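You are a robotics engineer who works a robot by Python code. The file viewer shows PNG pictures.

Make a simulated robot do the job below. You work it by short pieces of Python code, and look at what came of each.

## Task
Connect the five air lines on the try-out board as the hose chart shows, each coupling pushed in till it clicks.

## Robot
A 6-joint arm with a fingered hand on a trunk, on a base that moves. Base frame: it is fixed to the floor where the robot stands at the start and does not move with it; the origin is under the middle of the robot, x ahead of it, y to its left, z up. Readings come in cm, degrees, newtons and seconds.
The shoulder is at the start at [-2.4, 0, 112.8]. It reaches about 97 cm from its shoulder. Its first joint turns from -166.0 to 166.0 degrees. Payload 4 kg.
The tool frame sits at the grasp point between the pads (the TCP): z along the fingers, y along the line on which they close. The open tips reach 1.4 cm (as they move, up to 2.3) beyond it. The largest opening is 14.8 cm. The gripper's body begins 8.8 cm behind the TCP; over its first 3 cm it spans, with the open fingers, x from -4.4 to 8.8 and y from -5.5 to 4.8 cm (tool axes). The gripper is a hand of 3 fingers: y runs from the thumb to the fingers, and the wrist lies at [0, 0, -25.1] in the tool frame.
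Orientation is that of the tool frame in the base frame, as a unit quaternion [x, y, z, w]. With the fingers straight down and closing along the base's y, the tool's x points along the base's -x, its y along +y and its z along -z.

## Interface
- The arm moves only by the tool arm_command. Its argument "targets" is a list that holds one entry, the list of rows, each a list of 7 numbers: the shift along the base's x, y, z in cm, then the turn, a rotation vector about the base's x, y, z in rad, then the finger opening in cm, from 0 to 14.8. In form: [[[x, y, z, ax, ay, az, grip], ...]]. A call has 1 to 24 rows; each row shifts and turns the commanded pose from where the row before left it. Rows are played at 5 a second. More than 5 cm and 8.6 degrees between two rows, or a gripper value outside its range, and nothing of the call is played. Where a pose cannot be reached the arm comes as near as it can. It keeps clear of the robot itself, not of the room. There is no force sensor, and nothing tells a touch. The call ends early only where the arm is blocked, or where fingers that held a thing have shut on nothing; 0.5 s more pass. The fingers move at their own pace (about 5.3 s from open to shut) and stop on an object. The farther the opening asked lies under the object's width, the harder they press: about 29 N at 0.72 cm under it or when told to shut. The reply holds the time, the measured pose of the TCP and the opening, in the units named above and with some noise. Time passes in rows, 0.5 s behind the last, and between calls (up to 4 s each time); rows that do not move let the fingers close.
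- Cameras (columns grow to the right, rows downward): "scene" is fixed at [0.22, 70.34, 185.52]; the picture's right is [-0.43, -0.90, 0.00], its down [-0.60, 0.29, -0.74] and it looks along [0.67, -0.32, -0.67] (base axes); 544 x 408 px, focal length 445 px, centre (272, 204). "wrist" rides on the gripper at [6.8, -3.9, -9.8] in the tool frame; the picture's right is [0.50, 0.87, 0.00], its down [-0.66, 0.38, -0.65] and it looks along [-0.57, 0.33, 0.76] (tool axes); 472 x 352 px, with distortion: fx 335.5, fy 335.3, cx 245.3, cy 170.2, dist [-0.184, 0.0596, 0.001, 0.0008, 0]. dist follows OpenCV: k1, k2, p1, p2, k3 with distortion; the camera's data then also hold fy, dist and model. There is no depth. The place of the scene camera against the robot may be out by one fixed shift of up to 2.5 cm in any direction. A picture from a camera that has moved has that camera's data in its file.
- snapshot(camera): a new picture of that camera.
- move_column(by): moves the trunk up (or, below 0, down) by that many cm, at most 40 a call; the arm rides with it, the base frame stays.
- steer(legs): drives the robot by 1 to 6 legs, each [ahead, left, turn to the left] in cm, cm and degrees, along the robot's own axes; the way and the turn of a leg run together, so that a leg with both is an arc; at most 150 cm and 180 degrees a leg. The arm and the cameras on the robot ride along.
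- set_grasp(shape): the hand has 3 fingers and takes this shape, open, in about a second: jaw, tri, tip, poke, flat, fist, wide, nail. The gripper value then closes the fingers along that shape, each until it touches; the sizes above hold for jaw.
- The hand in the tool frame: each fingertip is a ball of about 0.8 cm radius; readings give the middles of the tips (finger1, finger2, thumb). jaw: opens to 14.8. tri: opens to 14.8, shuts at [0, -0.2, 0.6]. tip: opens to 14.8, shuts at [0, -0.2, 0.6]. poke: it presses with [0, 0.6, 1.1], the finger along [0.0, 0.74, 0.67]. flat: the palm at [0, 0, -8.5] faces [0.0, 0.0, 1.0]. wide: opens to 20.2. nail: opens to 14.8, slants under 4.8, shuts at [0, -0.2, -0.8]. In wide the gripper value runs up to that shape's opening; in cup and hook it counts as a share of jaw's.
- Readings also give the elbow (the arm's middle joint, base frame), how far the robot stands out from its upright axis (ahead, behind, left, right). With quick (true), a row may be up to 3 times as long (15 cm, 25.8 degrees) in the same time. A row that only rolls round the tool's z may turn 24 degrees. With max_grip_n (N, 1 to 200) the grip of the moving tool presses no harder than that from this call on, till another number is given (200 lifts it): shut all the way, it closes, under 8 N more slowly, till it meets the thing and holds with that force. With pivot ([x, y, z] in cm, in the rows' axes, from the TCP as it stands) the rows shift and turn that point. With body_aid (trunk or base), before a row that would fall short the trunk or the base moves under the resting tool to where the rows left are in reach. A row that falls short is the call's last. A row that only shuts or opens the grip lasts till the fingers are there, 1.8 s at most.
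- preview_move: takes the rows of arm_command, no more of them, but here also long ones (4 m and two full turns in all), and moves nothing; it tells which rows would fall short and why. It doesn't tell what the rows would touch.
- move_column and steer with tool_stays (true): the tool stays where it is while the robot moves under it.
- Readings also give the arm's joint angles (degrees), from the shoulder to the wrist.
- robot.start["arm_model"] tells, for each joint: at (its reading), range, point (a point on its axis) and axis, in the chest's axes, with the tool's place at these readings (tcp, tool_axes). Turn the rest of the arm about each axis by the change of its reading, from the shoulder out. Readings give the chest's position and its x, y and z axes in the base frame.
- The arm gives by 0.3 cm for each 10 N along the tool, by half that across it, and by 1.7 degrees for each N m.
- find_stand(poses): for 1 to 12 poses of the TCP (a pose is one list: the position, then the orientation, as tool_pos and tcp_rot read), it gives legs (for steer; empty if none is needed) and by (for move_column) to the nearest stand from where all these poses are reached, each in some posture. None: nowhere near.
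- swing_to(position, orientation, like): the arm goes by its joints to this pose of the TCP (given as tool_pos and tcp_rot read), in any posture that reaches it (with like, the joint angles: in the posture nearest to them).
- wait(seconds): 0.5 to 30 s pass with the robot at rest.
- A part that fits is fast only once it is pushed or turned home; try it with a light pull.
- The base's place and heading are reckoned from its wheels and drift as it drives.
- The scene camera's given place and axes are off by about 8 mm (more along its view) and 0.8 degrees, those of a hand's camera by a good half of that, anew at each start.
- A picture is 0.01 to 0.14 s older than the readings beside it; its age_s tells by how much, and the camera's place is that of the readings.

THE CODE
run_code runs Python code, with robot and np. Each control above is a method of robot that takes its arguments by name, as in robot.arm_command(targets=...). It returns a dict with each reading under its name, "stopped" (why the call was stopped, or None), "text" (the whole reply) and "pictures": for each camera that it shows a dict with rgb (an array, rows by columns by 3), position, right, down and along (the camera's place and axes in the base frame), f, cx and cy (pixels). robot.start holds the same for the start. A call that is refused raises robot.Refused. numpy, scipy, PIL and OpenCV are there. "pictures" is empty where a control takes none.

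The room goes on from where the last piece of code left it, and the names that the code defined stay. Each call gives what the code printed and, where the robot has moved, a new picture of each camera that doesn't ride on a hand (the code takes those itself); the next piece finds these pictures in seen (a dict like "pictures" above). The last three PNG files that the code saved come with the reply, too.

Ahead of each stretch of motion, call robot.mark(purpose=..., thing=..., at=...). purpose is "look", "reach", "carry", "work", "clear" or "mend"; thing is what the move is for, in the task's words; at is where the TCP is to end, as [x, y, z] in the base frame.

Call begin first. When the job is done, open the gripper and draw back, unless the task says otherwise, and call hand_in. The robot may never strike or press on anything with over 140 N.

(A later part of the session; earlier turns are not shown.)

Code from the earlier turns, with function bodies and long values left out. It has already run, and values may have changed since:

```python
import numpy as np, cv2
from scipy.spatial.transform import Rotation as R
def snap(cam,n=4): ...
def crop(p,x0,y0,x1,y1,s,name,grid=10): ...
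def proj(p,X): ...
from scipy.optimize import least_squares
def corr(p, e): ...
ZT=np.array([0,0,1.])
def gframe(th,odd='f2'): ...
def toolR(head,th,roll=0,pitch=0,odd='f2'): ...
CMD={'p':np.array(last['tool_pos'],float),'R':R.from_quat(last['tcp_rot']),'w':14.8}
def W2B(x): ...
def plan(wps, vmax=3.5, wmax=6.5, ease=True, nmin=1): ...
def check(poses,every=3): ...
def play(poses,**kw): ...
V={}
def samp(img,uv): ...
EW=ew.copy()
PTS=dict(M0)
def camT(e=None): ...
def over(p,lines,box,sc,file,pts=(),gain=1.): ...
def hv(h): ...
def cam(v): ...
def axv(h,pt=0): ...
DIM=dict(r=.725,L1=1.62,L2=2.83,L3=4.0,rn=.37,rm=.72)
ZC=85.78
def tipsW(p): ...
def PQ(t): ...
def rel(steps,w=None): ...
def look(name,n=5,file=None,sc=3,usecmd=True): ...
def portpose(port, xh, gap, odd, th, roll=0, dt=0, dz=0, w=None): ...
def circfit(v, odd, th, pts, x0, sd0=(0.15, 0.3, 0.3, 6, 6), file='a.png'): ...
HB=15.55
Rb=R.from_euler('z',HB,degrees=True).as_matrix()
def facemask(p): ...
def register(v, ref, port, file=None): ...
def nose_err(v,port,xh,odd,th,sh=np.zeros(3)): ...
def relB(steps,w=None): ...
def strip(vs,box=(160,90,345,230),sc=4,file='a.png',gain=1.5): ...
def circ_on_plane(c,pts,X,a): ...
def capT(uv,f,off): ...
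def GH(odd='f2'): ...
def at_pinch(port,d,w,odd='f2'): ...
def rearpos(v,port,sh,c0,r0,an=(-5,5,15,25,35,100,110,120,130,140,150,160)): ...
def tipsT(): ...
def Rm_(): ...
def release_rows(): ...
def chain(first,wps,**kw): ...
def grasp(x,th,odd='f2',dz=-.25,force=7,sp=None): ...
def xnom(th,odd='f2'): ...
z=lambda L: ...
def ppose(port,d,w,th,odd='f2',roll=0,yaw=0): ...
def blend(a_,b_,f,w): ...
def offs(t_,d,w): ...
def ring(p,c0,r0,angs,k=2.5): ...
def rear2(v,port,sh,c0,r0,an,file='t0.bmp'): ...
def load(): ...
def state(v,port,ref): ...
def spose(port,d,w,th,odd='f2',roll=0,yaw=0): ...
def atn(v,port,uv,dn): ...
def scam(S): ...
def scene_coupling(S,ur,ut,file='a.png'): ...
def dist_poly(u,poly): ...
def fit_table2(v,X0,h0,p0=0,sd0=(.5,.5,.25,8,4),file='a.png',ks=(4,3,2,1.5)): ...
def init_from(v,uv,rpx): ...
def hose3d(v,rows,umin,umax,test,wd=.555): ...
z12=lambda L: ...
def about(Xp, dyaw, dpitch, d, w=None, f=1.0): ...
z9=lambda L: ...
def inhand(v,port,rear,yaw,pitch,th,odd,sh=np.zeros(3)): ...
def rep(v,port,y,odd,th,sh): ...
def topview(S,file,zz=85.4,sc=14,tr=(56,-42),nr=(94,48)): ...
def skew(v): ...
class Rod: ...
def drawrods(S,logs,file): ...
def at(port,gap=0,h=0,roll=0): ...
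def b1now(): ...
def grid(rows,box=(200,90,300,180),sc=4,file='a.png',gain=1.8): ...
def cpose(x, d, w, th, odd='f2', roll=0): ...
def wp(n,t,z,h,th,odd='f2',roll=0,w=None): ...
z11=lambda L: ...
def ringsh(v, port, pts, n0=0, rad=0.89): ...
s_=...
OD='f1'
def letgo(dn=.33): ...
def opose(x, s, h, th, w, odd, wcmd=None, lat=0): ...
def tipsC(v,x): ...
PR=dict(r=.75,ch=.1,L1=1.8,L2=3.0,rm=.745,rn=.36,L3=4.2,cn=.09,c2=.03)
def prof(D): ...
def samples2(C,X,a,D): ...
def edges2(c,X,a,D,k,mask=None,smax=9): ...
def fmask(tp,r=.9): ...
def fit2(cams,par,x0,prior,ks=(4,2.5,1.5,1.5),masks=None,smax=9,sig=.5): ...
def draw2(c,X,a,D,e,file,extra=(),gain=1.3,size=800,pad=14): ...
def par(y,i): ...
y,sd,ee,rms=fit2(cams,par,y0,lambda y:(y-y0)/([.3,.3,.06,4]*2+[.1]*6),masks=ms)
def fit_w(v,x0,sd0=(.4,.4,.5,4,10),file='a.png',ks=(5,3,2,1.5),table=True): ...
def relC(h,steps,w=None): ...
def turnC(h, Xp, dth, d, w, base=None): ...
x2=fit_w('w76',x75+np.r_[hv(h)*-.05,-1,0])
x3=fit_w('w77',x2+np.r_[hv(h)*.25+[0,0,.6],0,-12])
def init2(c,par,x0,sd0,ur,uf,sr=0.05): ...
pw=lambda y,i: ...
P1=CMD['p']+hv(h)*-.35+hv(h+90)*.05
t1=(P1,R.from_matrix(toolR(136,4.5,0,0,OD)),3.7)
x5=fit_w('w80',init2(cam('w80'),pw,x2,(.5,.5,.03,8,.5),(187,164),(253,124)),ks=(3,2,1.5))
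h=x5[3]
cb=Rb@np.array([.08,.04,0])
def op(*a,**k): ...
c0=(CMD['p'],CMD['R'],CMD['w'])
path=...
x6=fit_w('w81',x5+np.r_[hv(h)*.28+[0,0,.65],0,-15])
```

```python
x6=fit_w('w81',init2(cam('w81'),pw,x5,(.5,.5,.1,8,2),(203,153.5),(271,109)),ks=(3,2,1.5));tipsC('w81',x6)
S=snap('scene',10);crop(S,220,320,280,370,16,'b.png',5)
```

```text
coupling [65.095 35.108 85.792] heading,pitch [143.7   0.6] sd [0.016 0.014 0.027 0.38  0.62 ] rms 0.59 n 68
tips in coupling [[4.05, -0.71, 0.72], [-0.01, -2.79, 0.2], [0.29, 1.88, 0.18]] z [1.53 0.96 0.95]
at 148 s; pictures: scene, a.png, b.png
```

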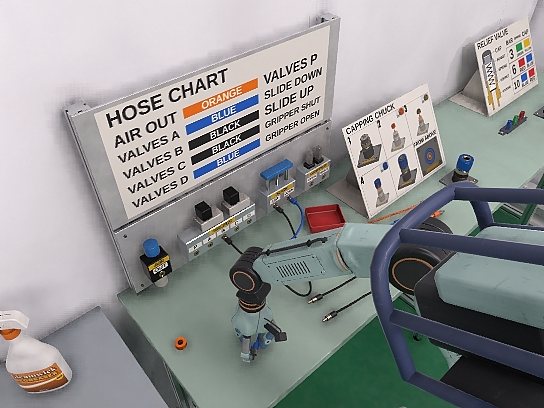

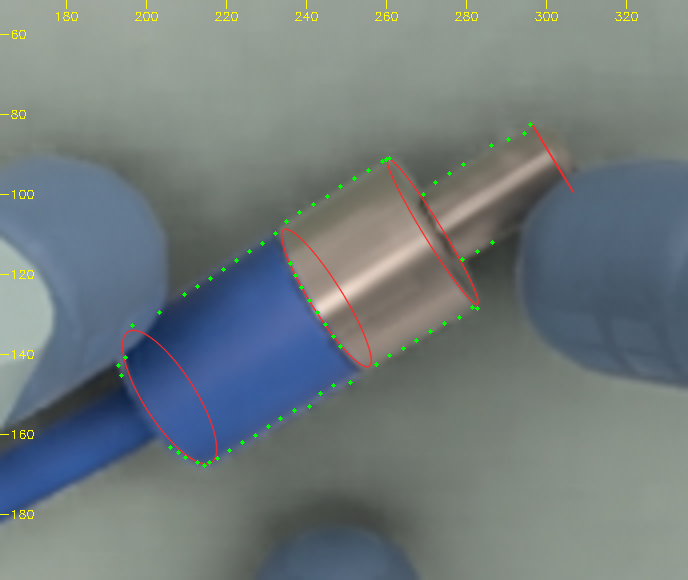

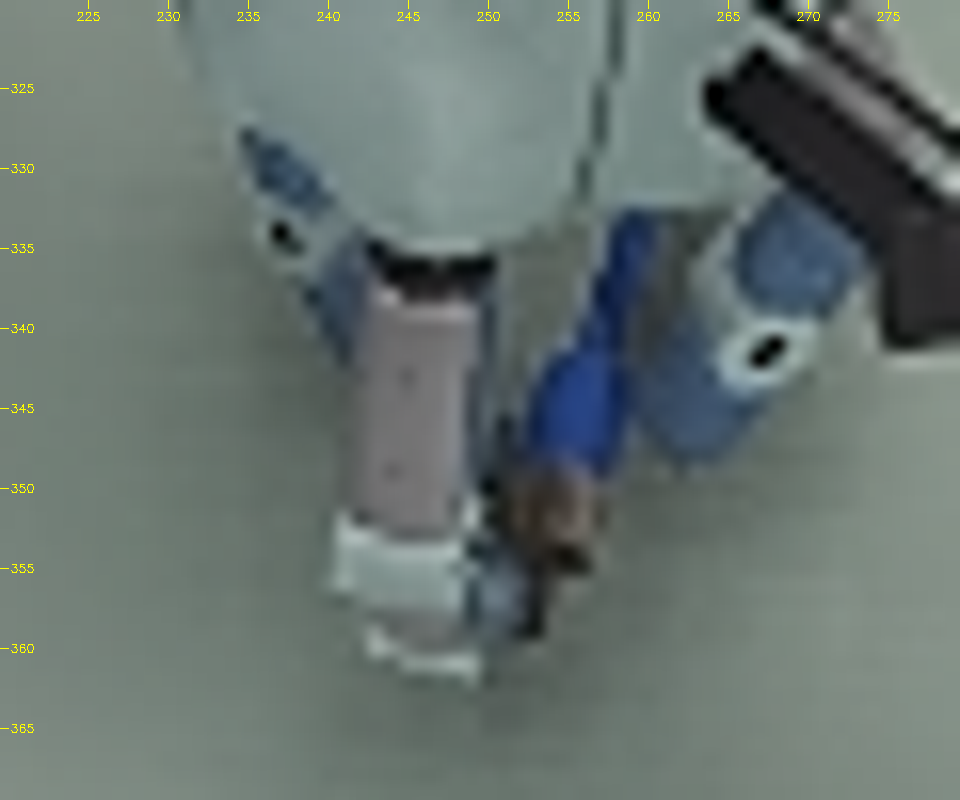

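```python
xg=x6.copy();xg[2]=ZC;xg[4]=0;h=xg[3]
def gp(x,d,w,th,odd): return PQ(cpose(x,d,w,th,odd))
robot.mark(purpose='reach',thing='other coupling of the blue hose',at=[float(v) for v in gp(xg,[.7,0,.2],1,52,OD)[0]])
print(gp(xg,[.7,0,.2],1,52,OD)[0],gp(xg,[.7,0,.2],1,50,OD)[0])
path=plan([cpose(xg,[.6,-.2,.5],3.6,18,OD),cpose(xg,[.7,.05,.55],3.0,52,OD)],vmax=1.5,wmax=8);check(path,3);play(path)
look('w82',usecmd=True);print(load())
x7=fit_w('w82',xg,sd0=(.3,.3,.1,4,1));tipsC('w82',x7)
```

```text
[52.681 51.727 86.879] [52.656 51.746 86.876]
2 tcp [64.5 36.  87.1] cam [59.7 31.2 97.6] wr [ 71.3  27.3 109.6] q [-17.  23.  92.  23.  66. -63.] e 0.0 dq 7
5 tcp [64.6 35.7 87.2] cam [62.1 27.8 96.7] wr [ 76.2  21.  103.9] q [ -9.  31.  86.  39.  82. -76.] e 0.0 dq 6
6 tcp [64.6 35.7 87.2] cam [62.5 27.3 96.4] wr [ 76.8  20.1 102.7] q [ -8.  33.  85.  42.  85. -77.] e 0.0 dq 3
stopped None | t 149.6 pos [52.48, 51.53, 87.31] rot [0.049, 0.898, 0.239, -0.365] w 2.91 
 tips [[1.98, 1.16, 0.58], [-2.0, 1.05, 0.57], [-0.02, -2.38, 0.56]] q [-7.8, 32.7, 0.0, 85.1, 41.4, 84.4, -77.5]
 err(board) [-0.21 -0.11  0.08] [-0.14 -0.21 -0.03]
1
coupling [65.183 35.045 85.787] heading,pitch [146.8   0.6] sd [0.014 0.032 0.039 0.404 0.565] rms 0.82 n 43
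tips in coupling [[2.81, 0.12, 2.93], [0.59, -1.67, 0.26], [0.76, 2.27, 0.26]] z [3.71 1.03 1.02]
at 150 s; pictures: scene, a.png
```

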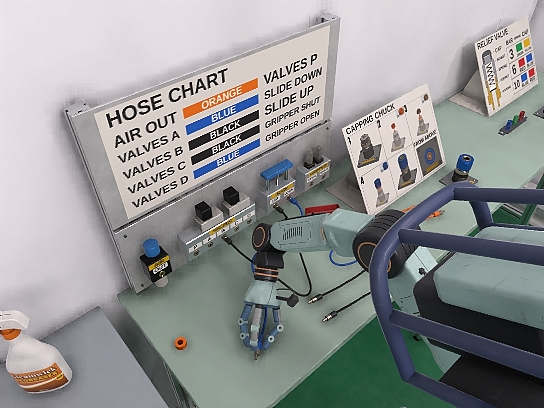

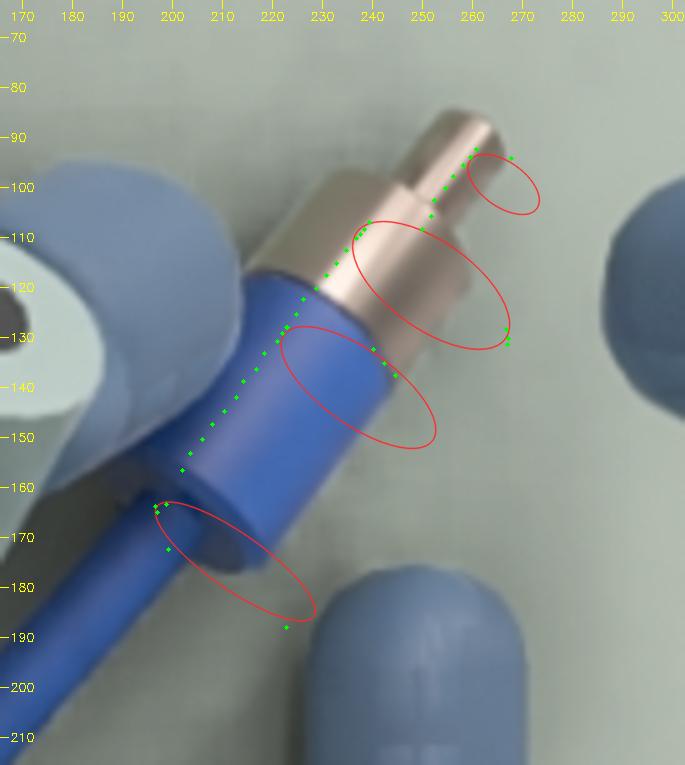

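```python
x7=fit_w('w82',init2(cam('w82'),pw,xg,(.5,.5,.03,8,.5),(203,165),(244,109.5)),sd0=(.3,.3,.1,4,1),ks=(3,2,1.5));tipsC('w82',x7)
x8=fit_w('w82',x7,sd0=(.5,.5,.5,4,3),ks=(2,1.5),table=False,file='t0.bmp');tipsC('w82',x8)
for v,xx in(('w80',x5),('w81',x6),('w77',x3),('w74',np.r_[y[:4],0])):
    c=cam(v);yy,sd,ee,rms=fit2([c],pw,xx,lambda q:(q-xx)/(1,1,1,5,5),(2,1.5),[fmask(np.array(V[v]['read']['fingertips']))]);print(v,W2B(yy[:3]),yy[3:],sd)
S=snap('scene',10);crop(S,225,320,285,370,16,'b.png',5)
```

```text
coupling [64.689 34.656 85.758] heading,pitch [144.4  -0.4] sd [0.007 0.033 0.037 0.278 0.369] rms 0.65 n 81
tips in coupling [[2.74, -0.39, 3.01], [0.65, -2.27, 0.3], [0.65, 1.67, 0.3]] z [3.71 1.03 1.02]
coupling [64.696 34.696 85.712] heading,pitch [144.5  -0.2] sd [0.008 0.041 0.048 0.308 0.422] rms 0.64 n 81
tips in coupling [[2.72, -0.37, 3.04], [0.62, -2.24, 0.35], [0.63, 1.7, 0.34]] z [3.71 1.03 1.02]
w80 [65.459 35.622 85.939] [140.339   1.292] [0.02  0.014 0.03  0.359 0.539]
w81 [65.047 35.112 85.851] [144.132   1.414] [0.019 0.015 0.032 0.385 0.635]
w77 [65.428 36.66  86.427] [135.709 -10.021] [0.021 0.012 0.032 0.495 0.74 ]
w74 [65.742 36.411 85.702] [135.883   0.622] [0.016 0.072 0.104 0.573 0.871]
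at 150 s; pictures: scene, a.png, b.png
```

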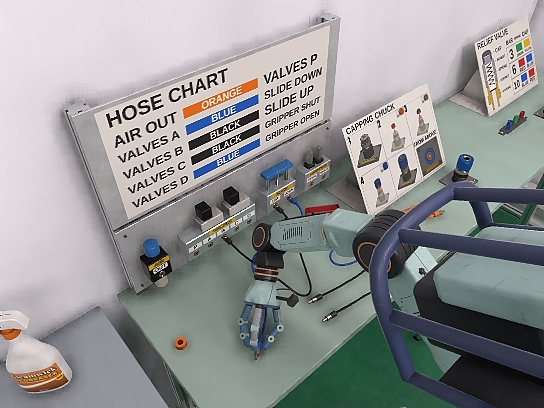

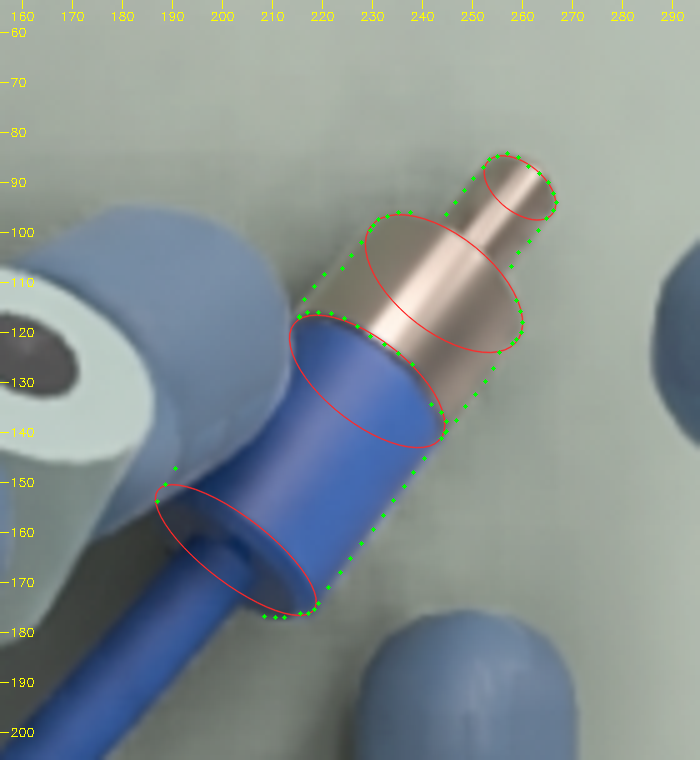

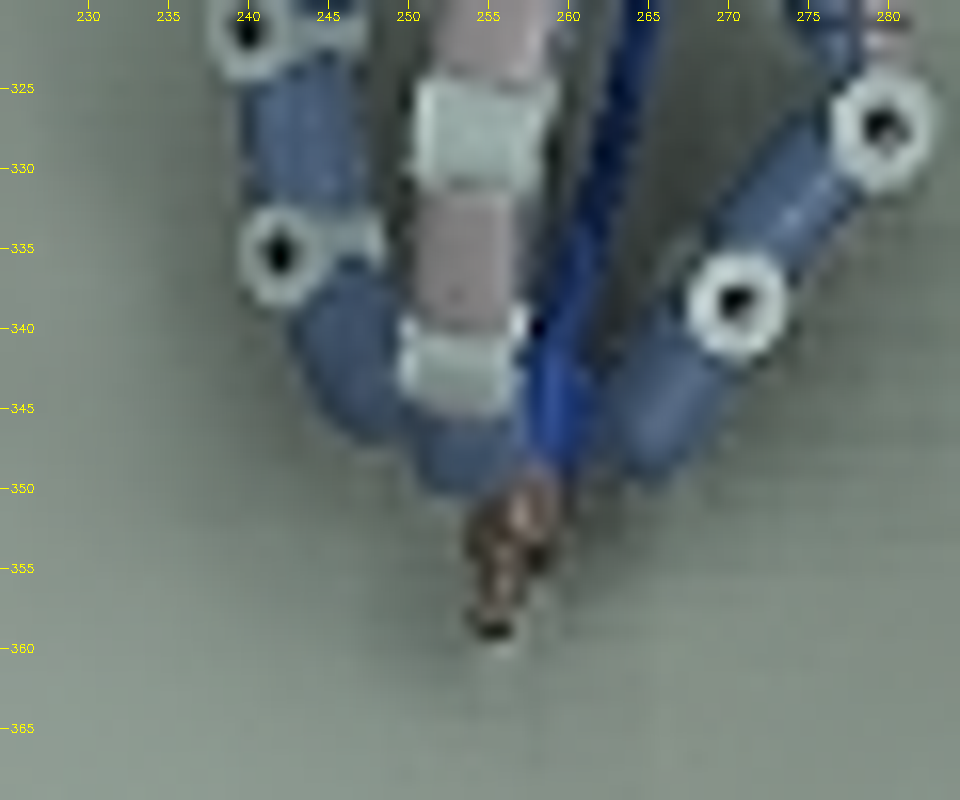

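```python
h=144.2
play([relC(h,[d_],w_)[0] for d_,w_ in[([-.1,.15,0],2.45),([-.15,.2,-.1],1.4),([-.15,.2,-.25],1.4),([-.15,.2,-.4],1.4),([-.15,.2,-.5],1.4),([-.15,.2,-.55],1.4)]],max_grip_n=10)
look('w83',usecmd=False);print(load(),tipsT())
x9=fit_w('w83',x7,sd0=(.3,.3,.1,4,1),ks=(5,3,2,1.5));tipsC('w83',x9)
strip(['w82','w83'],(170,65,340,215),5,'b.png',gain=1.2)
```

```text
stopped None | t 151.3 pos [52.56, 51.24, 86.75] rot [0.049, 0.899, 0.238, -0.365] w 1.89 
 tips [[0.84, 0.5, 0.27], [-1.14, 0.99, 0.4], [0.05, -1.56, 0.41]] q [-7.5, 33.0, 0.0, 85.5, 41.3, 84.0, -78.1]
 err(board) [-0.15 -0.16  0.07] [-0.28 -0.21  0.02]
2 [[ 0.868  0.391  0.204]
 [-1.019  0.816  0.332]
 [ 0.126 -1.595  0.384]]
coupling [64.869 34.771 85.779] heading,pitch [147.5  -0.6] sd [0.011 0.042 0.047 0.39  0.473] rms 0.66 n 40
tips in coupling [[1.47, 0.09, 1.58], [0.61, -1.16, 0.38], [0.7, 1.5, 0.18]] z [2.32 1.12 0.92]
at 151 s; pictures: scene, a.png, b.png
```

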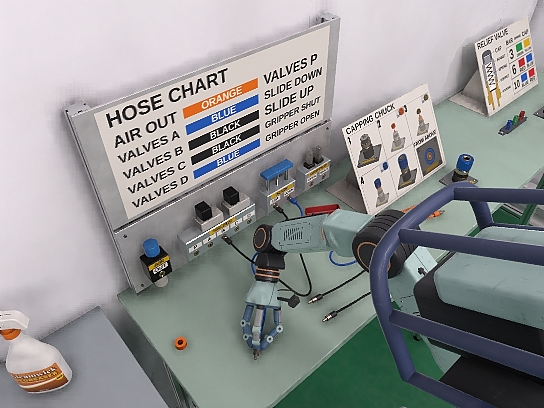

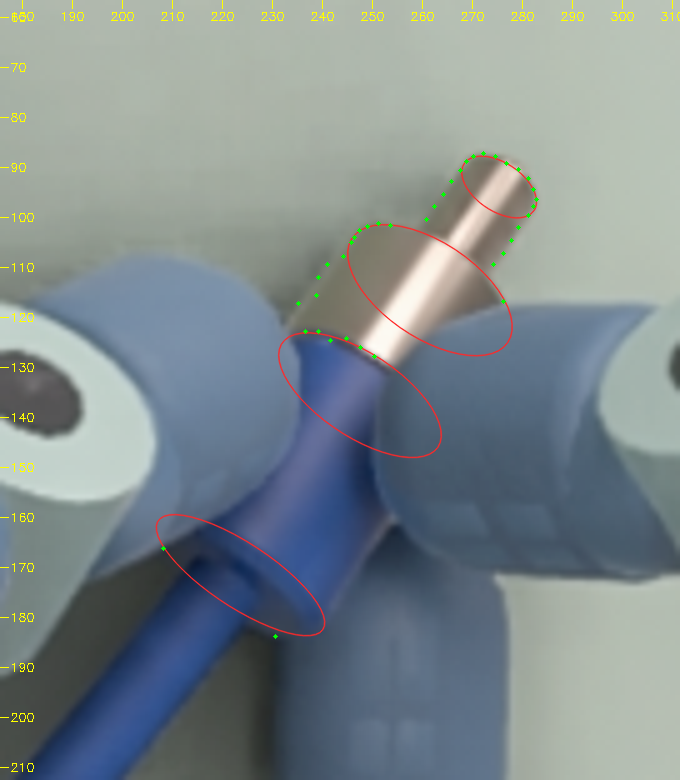

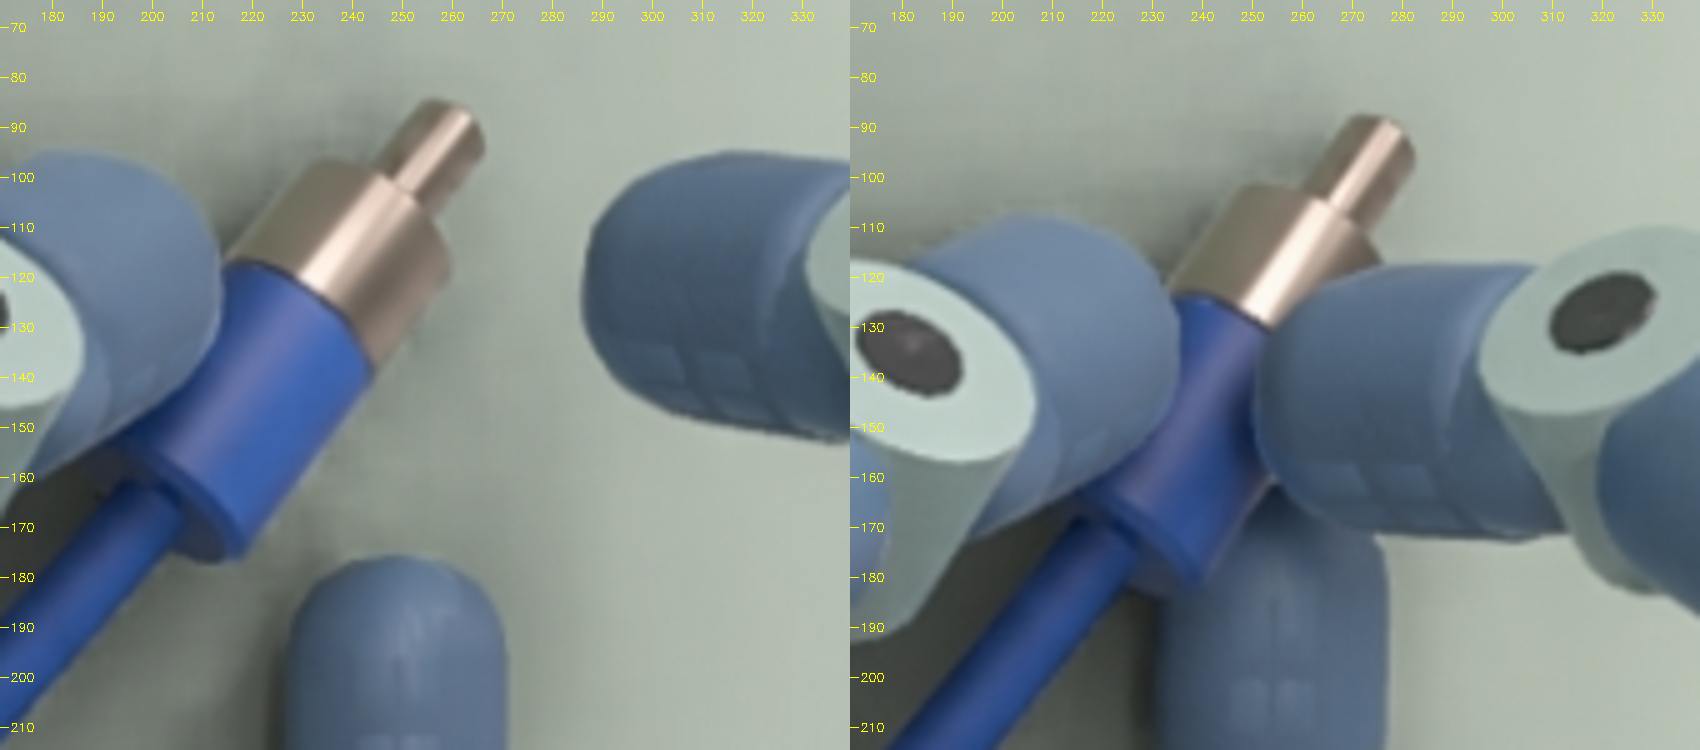

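```python
TH=52
def toH(v,x,th,odd):
    p=V[v];F=gframe(th,odd);a=p['Q'].inv().apply(axv(x[3],x[4]))@F;return np.r_[p['Q'].inv().apply(x[:3]-p['P'])@F,np.degrees([np.arctan2(a[1],a[0]),np.arcsin(a[2])])]
def pp2(port,xh,gap,odd,th,roll=0,dt=0,dz=0,w=None): return portpose(port,xh,gap+PR['L3']-DIM['L3'],odd,th,roll,dt,dz,w)
def fit_h(v,odd,th,x0,file='a.png',sd0=(.3,.3,.3,5,5),ks=(5,3,2,1.5),smax=9,pts=None):
    c=camT();c['rgb']=V[v]['rgb'];F=gframe(th,odd);par=lambda y,i:(F@y[:3],F@axv(y[3],y[4]),PR);tp=V[v].setdefault('tips',tipsT())
    x1=init2(c,par,x0,sd0,*pts) if pts else x0
    y,sd,ee,rms=fit2([c],par,x1,lambda y:(y-x0)/sd0,ks,[fmask(tp)],smax);A=F@R.from_euler('ZY',[y[3],-y[4]],degrees=True).as_matrix()
    print('in hand',y,'sd',sd,'rms',round(rms,2),'n',ee[0][0].sum(),'\n tips',((tp-F@y[:3])@A).round(2).tolist(),'nose',y[:3]+PR['L3']*axv(y[3],y[4]));draw2(c,*par(y,0),ee[0],file,pad=35,size=900);return y
xh=toH('w83',x9,TH,OD);print(xh)
robot.mark(purpose='carry',thing='blue coupling to VALVES A',at=[float(v) for v in pp2('A',xh,0,OD,TH,-10)[0]])
p0=W2B(CMD['p']);h0=xg[3]-HB
first=[(CMD['p']+[0,0,-.25]+hv(h-90)*.06,R.from_rotvec(hv(h)*np.radians(3))*CMD['R'],CMD['w'])]
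path=chain(first,[wp(p0[0]+.3,p0[1]-.3,p0[2]+2.5,h0-3,52,OD),wp(68,35,93.5,h0-28,48,OD),wp(75,33,95.5,60,43,OD),wp(82,30,95.6,20,42,OD,-7),pp2('A',xh,2,OD,TH,-10)],wmax=7.5)
check(path,3)
```

```text
[-0.721 -0.097 -0.953  3.75  -0.319]
2 tcp [65.2 35.1 90.4] cam [62.  27.2 99.6] wr [ 75.1  18.2 106.1] q [ -6.  28.  89.  45.  82. -73.] e 0.0 dq 4
5 tcp [68.2 35.  93.6] cam [ 62.2  29.4 103.1] wr [ 71.1  16.6 110.4] q [ -5.  19.  97.  51.  68. -61.] e 0.0 dq 5
8 tcp [71.8 34.1 95. ] cam [ 64.4  31.5 104.8] wr [ 68.1  16.7 112.7] q [ -5.  13. 102.  56.  53. -47.] e 0.0 dq 5
11 tcp [75.7 32.7 95.5] cam [ 67.9  33.5 105.3] wr [ 66.   18.8 114. ] q [ -8.  10. 105.  55.  35. -30.] e 0.0 dq 7
14 tcp [79.4 31.  95.6] cam [ 72.2  35.1 105. ] wr [ 64.8  22.7 114.2] q [-14.   9. 106.  34.  16.   6.] e 0.0 dq 18
15 tcp [80.6 30.5 95.6] cam [ 73.9  35.6 104.8] wr [ 65.   24.4 114.2] q [-16.  10. 105.   7.  12.  38.] e 0.0 dq 32
16 tcp [81.9 30.  95.6] cam [ 75.8  36.2 104.6] wr [ 65.4  26.3 114.1] q [-18.  11. 103. -26.  13.  77.] e 0.0 dq 38
17 tcp [83.2 29.7 95.6] cam [ 77.3  36.6 104.2] wr [ 65.4  28.  113.2] q [-20.  13. 102. -57.  16. 112.] e 0.0 dq 35
18 tcp [84.6 29.4 95.4] cam [ 79.   37.  103.7] wr [ 65.7  29.9 112. ] q [-22.  15. 101. -76.  21. 135.] e 0.0 dq 23
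20 tcp [86.7 29.  95.1] cam [ 81.8  37.6 102.9] wr [ 66.8  33.  110. ] q [-25.  20.  97. -86.  31. 152.] e 0.0 dq 4
at 151 s; pictures: none, as the robot has not moved
```

```python
path=chain(first,[wp(p0[0]+.3,p0[1]-.3,p0[2]+2.5,h0-3,52,OD),wp(68,35,93.5,h0-28,47,OD),wp(75,33,95.5,60,40,OD),wp(82,30,95.6,20,39,OD,-7),pp2('A',xh,2,OD,TH,-10)],wmax=7.5)
play(path,max_grip_n=10)
look('w84',file='b.png');print(load())
xh2=fit_h('w84',OD,TH,xh)
```

```text
stopped None | t 155.9 pos [75.73, 51.06, 95.12] rot [0.819, 0.356, 0.425, 0.147] w 1.66 
 tips [[0.38, 0.18, -0.01], [-1.18, 0.7, 0.5], [-0.02, -1.44, 0.5]] q [-24.7, 19.5, 0.0, 97.7, -86.4, 31.0, 151.8]
 err(board) [-0.01 -0.14 -0.02] [-0.1   0.19  0.2 ]
-1
in hand [-0.702  0.003 -1.246  0.091  0.744] sd [0.061 0.061 0.099 0.424 0.665] rms 0.59 n 45 
 tips [[1.05, -0.03, 1.59], [0.62, -1.19, 0.38], [0.61, 1.2, 0.4]] nose [ 3.538  0.01  -1.191]
at 157 s; pictures: scene, b.png, a.png
```

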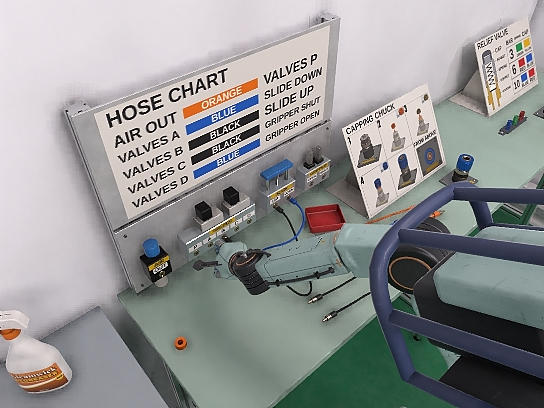

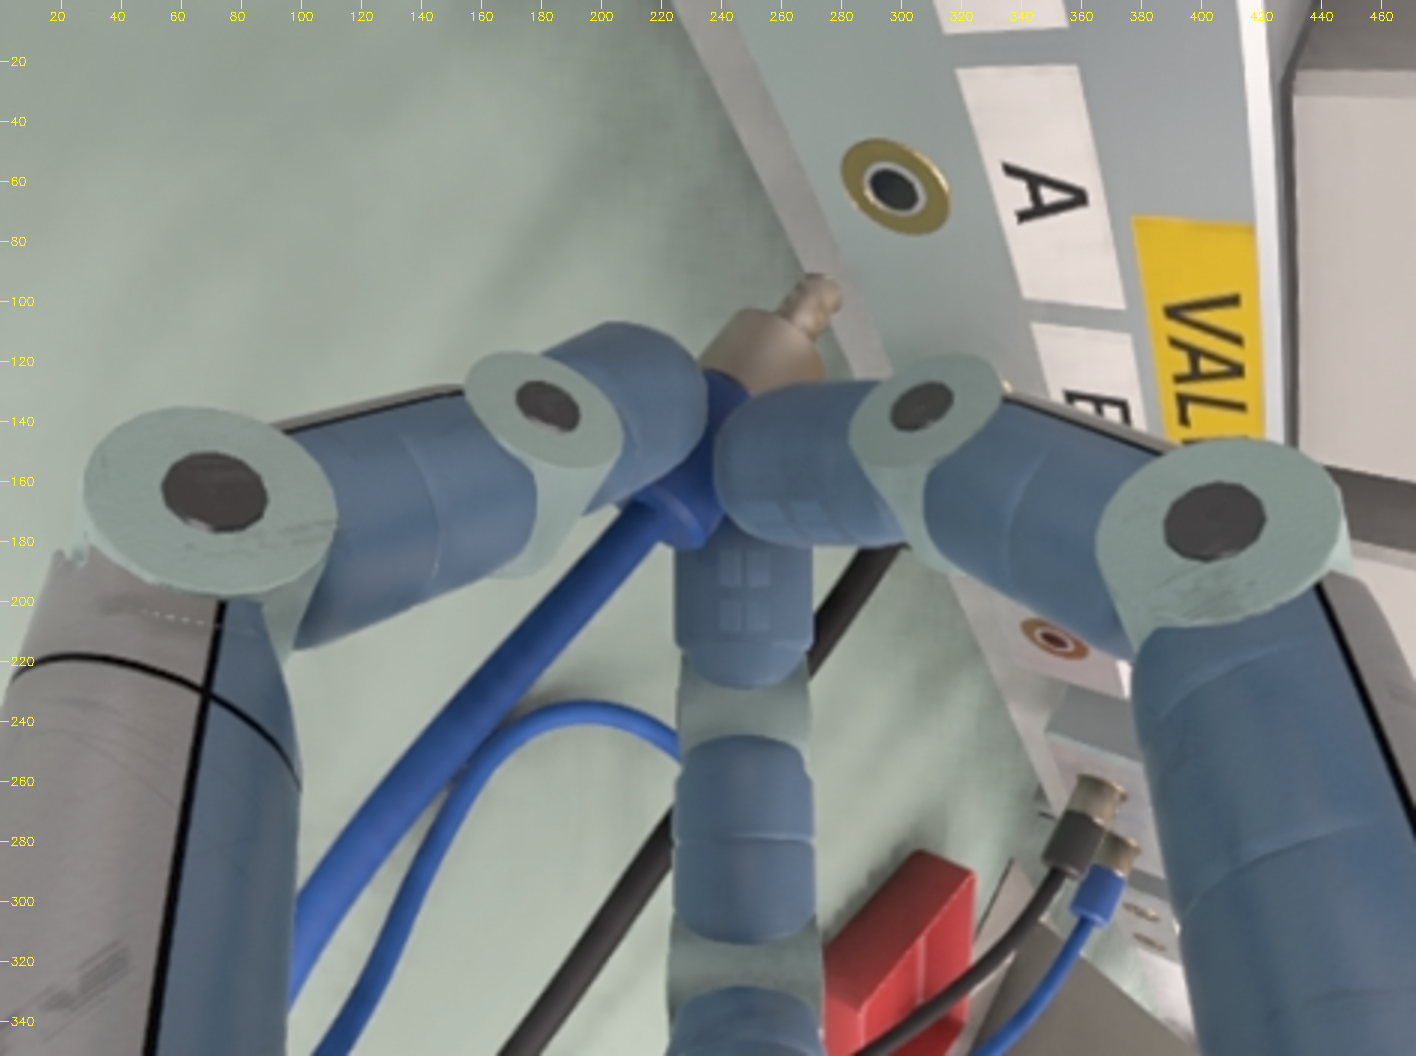

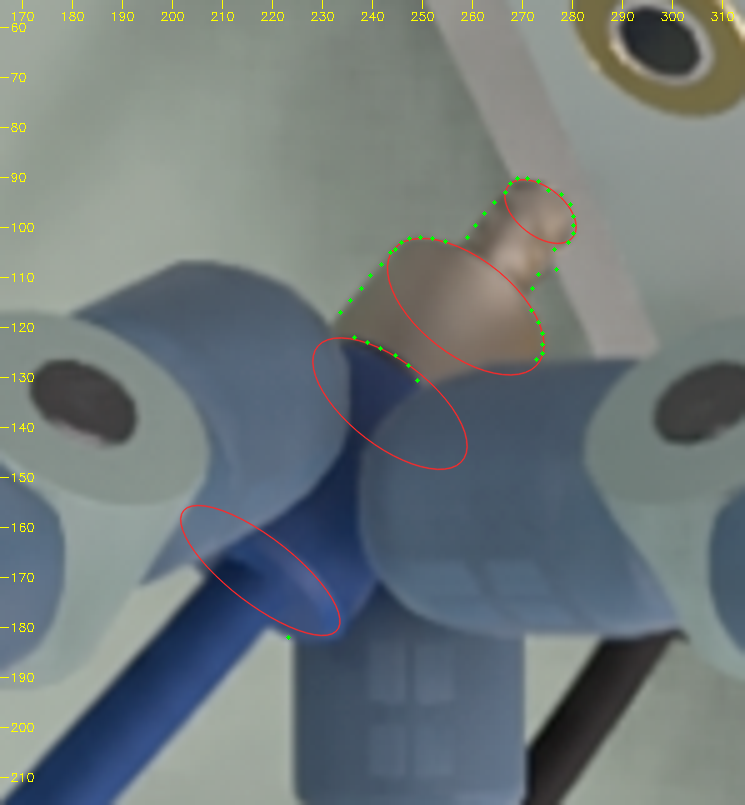

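```python
def ringfit(v,ports,sh0=np.zeros(3),sd0=.3,file='b.png',mask=None,rads=(.89,.54,.4),ks=(6,3,1.5,1.2)):
    c=corr(V[v],EW);an=np.linspace(0,2*np.pi,48,endpoint=False);U=np.outer(np.cos(an),Rb[:,1])+np.outer(np.sin(an),Rb[:,2]);Tn=np.cross(Rb[:,0],U);sh=np.array(sh0,float)
    for k in ks:
        rr=rads[:1] if k>2 else rads
        P=np.vstack([PTS[p_]+r_*U for p_ in ports for r_ in rr]);T=np.tile(Tn,(len(P)//48,1));u=proj(c,P+Rb@sh);t=proj(c,P+Rb@sh+.01*T)-u;nn=np.c_[-t[:,1],t[:,0]];nn/=np.linalg.norm(nn,axis=1)[:,None]
        ss=np.arange(-k,k+.01,.05);uv=(u[:,None]+ss[None,:,None]*nn[:,None]).reshape(-1,2);nr=np.repeat(nn,len(ss),0);g=np.linalg.norm(samp(c['rgb'],uv+.7*nr)-samp(c['rgb'],uv-.7*nr),axis=1).reshape(len(u),-1)
        j=g.argmax(1);m=(j>0)&(j<len(ss)-1)&(g.max(1)>15);E=u+ss[j][:,None]*nn
        if mask is not None:m&=~mask[np.clip(u[:,1].round().astype(int),0,351),np.clip(u[:,0].round().astype(int),0,471)]
        o=least_squares(lambda s_:np.r_[((proj(c,P+Rb@(s_-10))-E)*nn).sum(1)[m]/.3,(s_-10-sh0)/sd0],sh+10,loss='soft_l1');sh=o.x-10
    print('ring shift',sh,'sd',np.sqrt(np.diag(np.linalg.inv(o.jac.T@o.jac))),'n',m.sum())
    al=proj(c,PTS[ports[0]]+Rb@sh+.89*U);over(c,[proj(c,PTS[ports[0]]+Rb@sh+r_*U) for r_ in rads],(*(al.min(0)-25),*(al.max(0)+25)),10,file,E[m],1.3);return sh
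print(proj(cam('w84'),np.array([PTS['A'],PTS['C'],PTS['D']])))
sA=ringfit('w84',['A'],sd0=1.)
for rr in((.89,),(.54,.4)):ringfit('w84',['A'],sA,1.,'t0.bmp',rads=rr,ks=(1.2,1.2))
for v in('w63','w67'):
    for rr in((.89,),(.54,.4),(.89,.54,.4)):s_=ringfit(v,['DOWN'],ringfit(v,['DOWN'],file='t0.bmp') if rr==(.89,) else s_,1.,'t0.bmp',rads=rr,ks=(1.2,1.2))
sr=register('w84','w13','A','c.png')
```

```text
[[297.042  60.942]
 [338.906 177.344]
 [350.649 212.251]]
ring shift [ 0.367 -0.414 -0.31 ] sd [0.038 0.031 0.029] n 139
ring shift [ 0.161 -0.222 -0.136] sd [0.041 0.035 0.034] n 48
ring shift [ 0.496 -0.524 -0.414] sd [0.053 0.044 0.042] n 92
ring shift [ 0.106 -0.078 -0.014] sd [0.04  0.003 0.005] n 143
ring shift [-0.101 -0.074  0.009] sd [0.037 0.003 0.004] n 48
ring shift [ 0.715 -0.095 -0.069] sd [0.068 0.004 0.007] n 96
ring shift [ 0.117 -0.078 -0.015] sd [0.041 0.003 0.005] n 144
ring shift [ 0.455  0.059 -0.003] sd [0.058 0.003 0.008] n 144
ring shift [0.182 0.062 0.023] sd [0.06  0.004 0.01 ] n 48
ring shift [ 0.946  0.064 -0.058] sd [0.079 0.003 0.01 ] n 96
ring shift [ 0.467  0.06  -0.005] sd [0.058 0.003 0.008] n 144
face shift [ 0.033 -0.118 -0.017] corr 0.9 n 11088
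at 157 s; pictures: b.png, c.png
```

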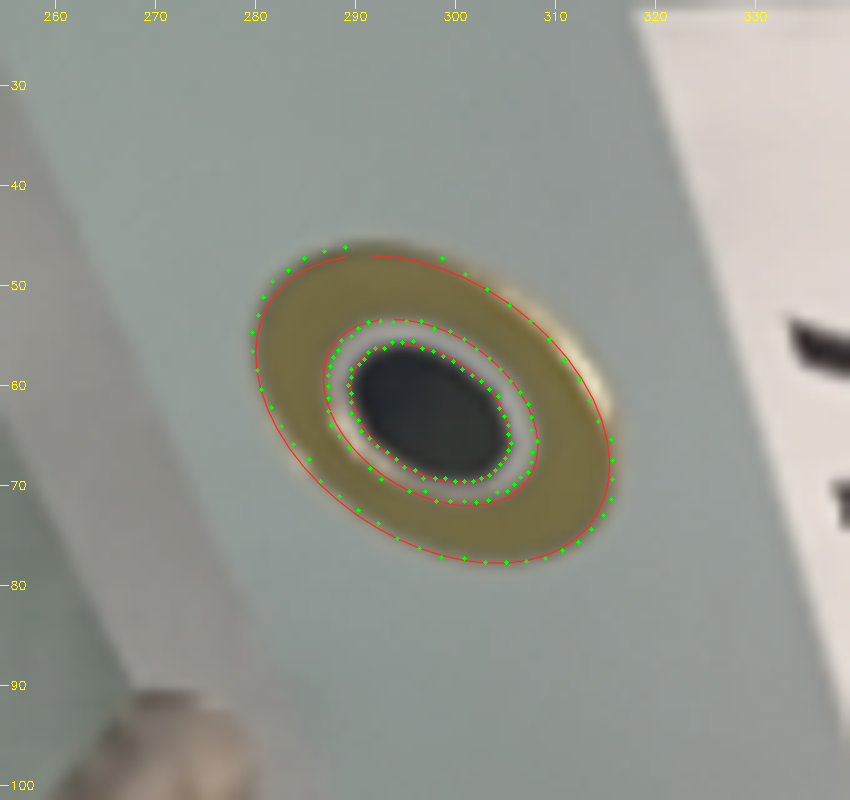

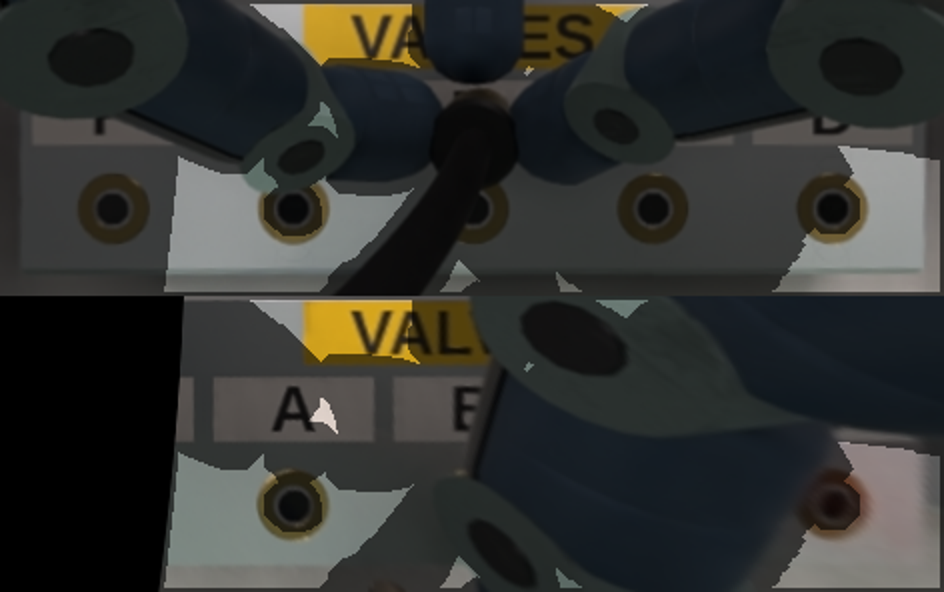

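```python
def rep2(v,port,y,odd,th,sh):
    p=V[v];F=gframe(th,odd);a=W2B(p['Q'].apply(F@axv(y[3],y[4])));r_=W2B(p['P']+p['Q'].apply(F@y[:3])-PTS[port])-sh;e=r_+a*PR['L3']
    print('nose',e,'rear',r_,'yaw,pitch',np.degrees([np.arctan2(a[1],a[0]),np.arcsin(a[2])]).round(1));return e
shA=np.array([.03,-.11,-.025]);e=rep2('w84','A',xh2,OD,TH,shA)
t_=pp2('A',xh2,.4,OD,TH,-10);bias=shA-W2B(V['w84']['P']-CMD['p']);print(bias)
path=plan([(t_[0]+Rb@bias,t_[1],t_[2])],vmax=.9,wmax=4);play(path,max_grip_n=10)
look('w85',usecmd=False);print(load())
xh3=fit_h('w85',OD,TH,xh2,ks=(2.5,1.5))
sh=register('w85','w84','A','c.png')+shA;e=rep2('w85','A',xh3,OD,TH,sh);rep2('w85','A',xh2,OD,TH,sh)
over(V['w85'],[],(225,55,325,150),9,'b.png',gain=1.3)
```

```text
nose [-2.007 -0.134 -0.163] rear [-6.239  0.1   -0.279] yaw,pitch [-3.2  1.6]
[ 0.024 -0.061 -0.024]
stopped None | t 158.3 pos [77.26, 51.5, 95.38] rot [0.814, 0.382, 0.417, 0.134] w 1.67 
 tips [[0.39, 0.31, 0.03], [-1.15, 0.68, 0.56], [-0.02, -1.44, 0.5]] q [-22.8, 20.4, 0.0, 94.1, -79.8, 27.1, 141.8]
 err(board) [-0.04 -0.06 -0.02] [-0.17  0.05 -0.07]
0
in hand [-0.74  -0.023 -1.176 -0.627 -0.099] sd [0.037 0.043 0.069 0.397 0.592] rms 0.6 n 44 
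 tips [[0.96, -0.07, 1.57], [0.59, -1.32, 0.33], [0.53, 1.23, 0.27]] nose [ 3.499 -0.069 -1.184]
face shift [-0.068  0.02  -0.05 ] corr 0.86 n 18504
nose [-0.425 -0.052  0.073] rear [-4.664  0.017  0.127] yaw,pitch [-0.9 -0.7]
nose [-0.386  0.024  0.052] rear [-4.626  0.03   0.053] yaw,pitch [-0.1 -0. ]
at 159 s; pictures: scene, a.png, c.png, b.png
```

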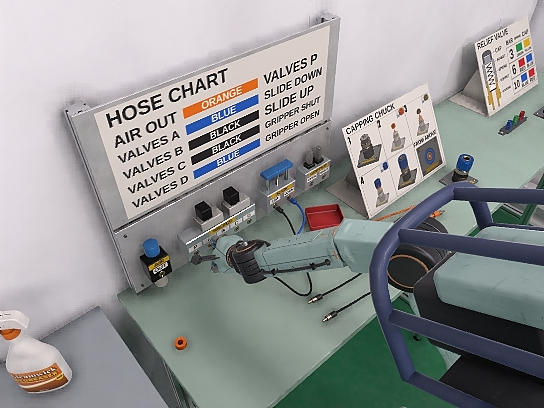

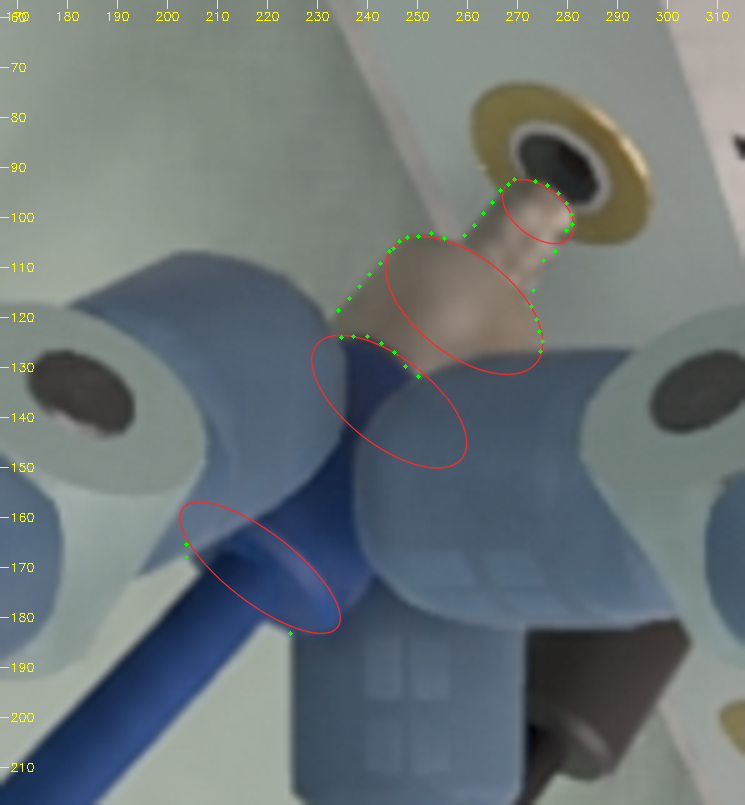

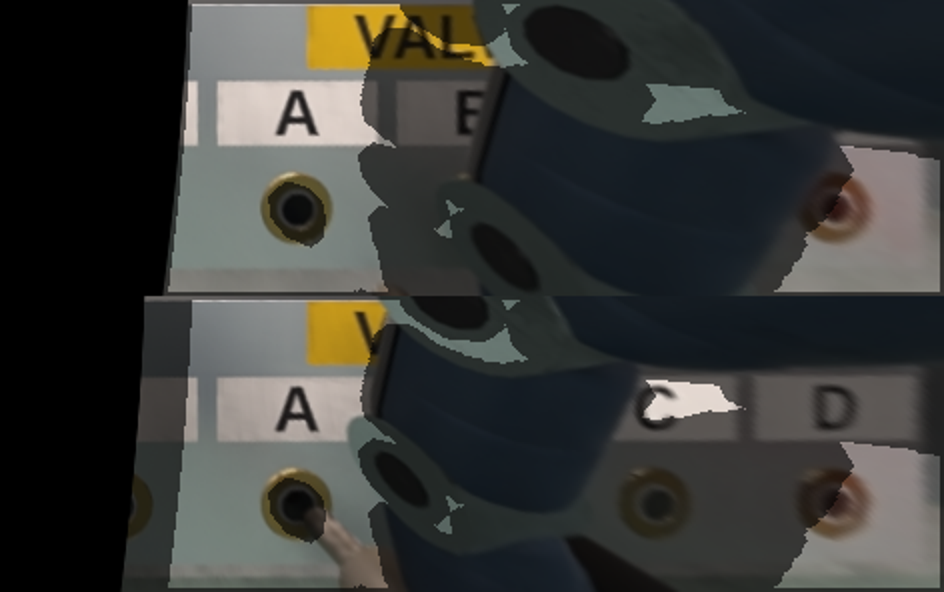

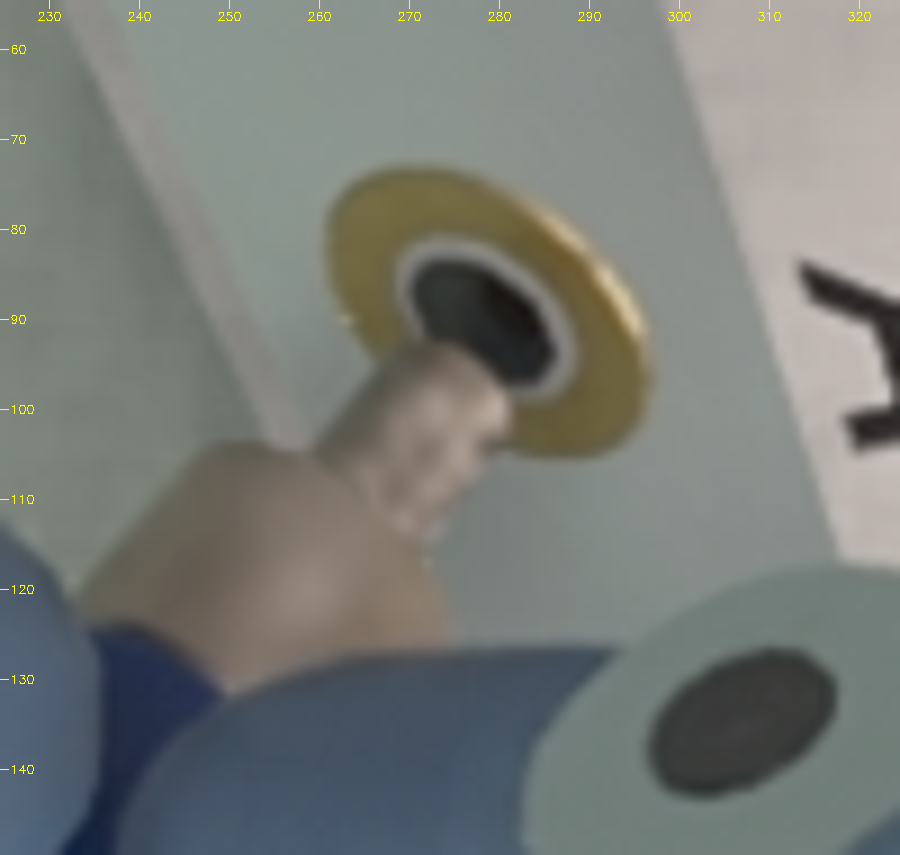

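```python
robot.mark(purpose='work',thing='blue coupling into VALVES A',at=[float(v) for v in CMD['p']+Rb@[1.65,.05,-.07]])
def stat1(v,port,ref,sh0,xprev,smax=9,**k):
    look(v,usecmd=False);y=fit_h(v,OD,TH,xprev,ks=(4,2.5,1.5),smax=smax,**k);sh=register(v,ref,port)+sh0;V[v]['sh']=sh;rep2(v,port,y,OD,TH,sh)
    print('tcp-port',W2B(V[v]['P']-PTS[port])-sh,'actual-cmd',W2B(V[v]['P']-CMD['p'])-sh,'load',load());return y
play(relB([[.2,.05,-.08],[.22,0,0],[.22,0,0]]),max_grip_n=10)
xh4=stat1('w86','A','w84',shA,xh3,3.8);strip(['w85','w86'],(195,65,320,195),6,'b.png',1.3)
```

```text
stopped None | t 159.7 pos [77.78, 51.79, 95.33] rot [0.814, 0.381, 0.418, 0.134] w 1.66 
 tips [[0.46, 0.19, 0.0], [-1.35, 0.61, 0.48], [-0.02, -1.44, 0.5]] q [-22.5, 21.2, 0.0, 92.8, -78.9, 26.9, 140.7]
 err(board) [-0.1   0.03  0.01] [-0.11 -0.08 -0.15]
in hand [-0.762  0.021 -1.175 -0.621  0.801] sd [0.038 0.052 0.073 0.729 1.087] rms 0.64 n 31 
 tips [[1.02, -0.03, 1.55], [0.61, -1.38, 0.29], [0.57, 1.25, 0.35]] nose [ 3.478 -0.025 -1.116]
face shift [-0.051  0.041 -0.084] corr 0.8 n 17323
nose [0.158 0.046 0.07 ] rear [-4.081  0.108  0.053] yaw,pitch [-0.8  0.2]
tcp-port [-3.305  0.289  1.205] actual-cmd [-0.048  0.089  0.09 ] load 2
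at 160 s; pictures: scene, a.png, b.png
```

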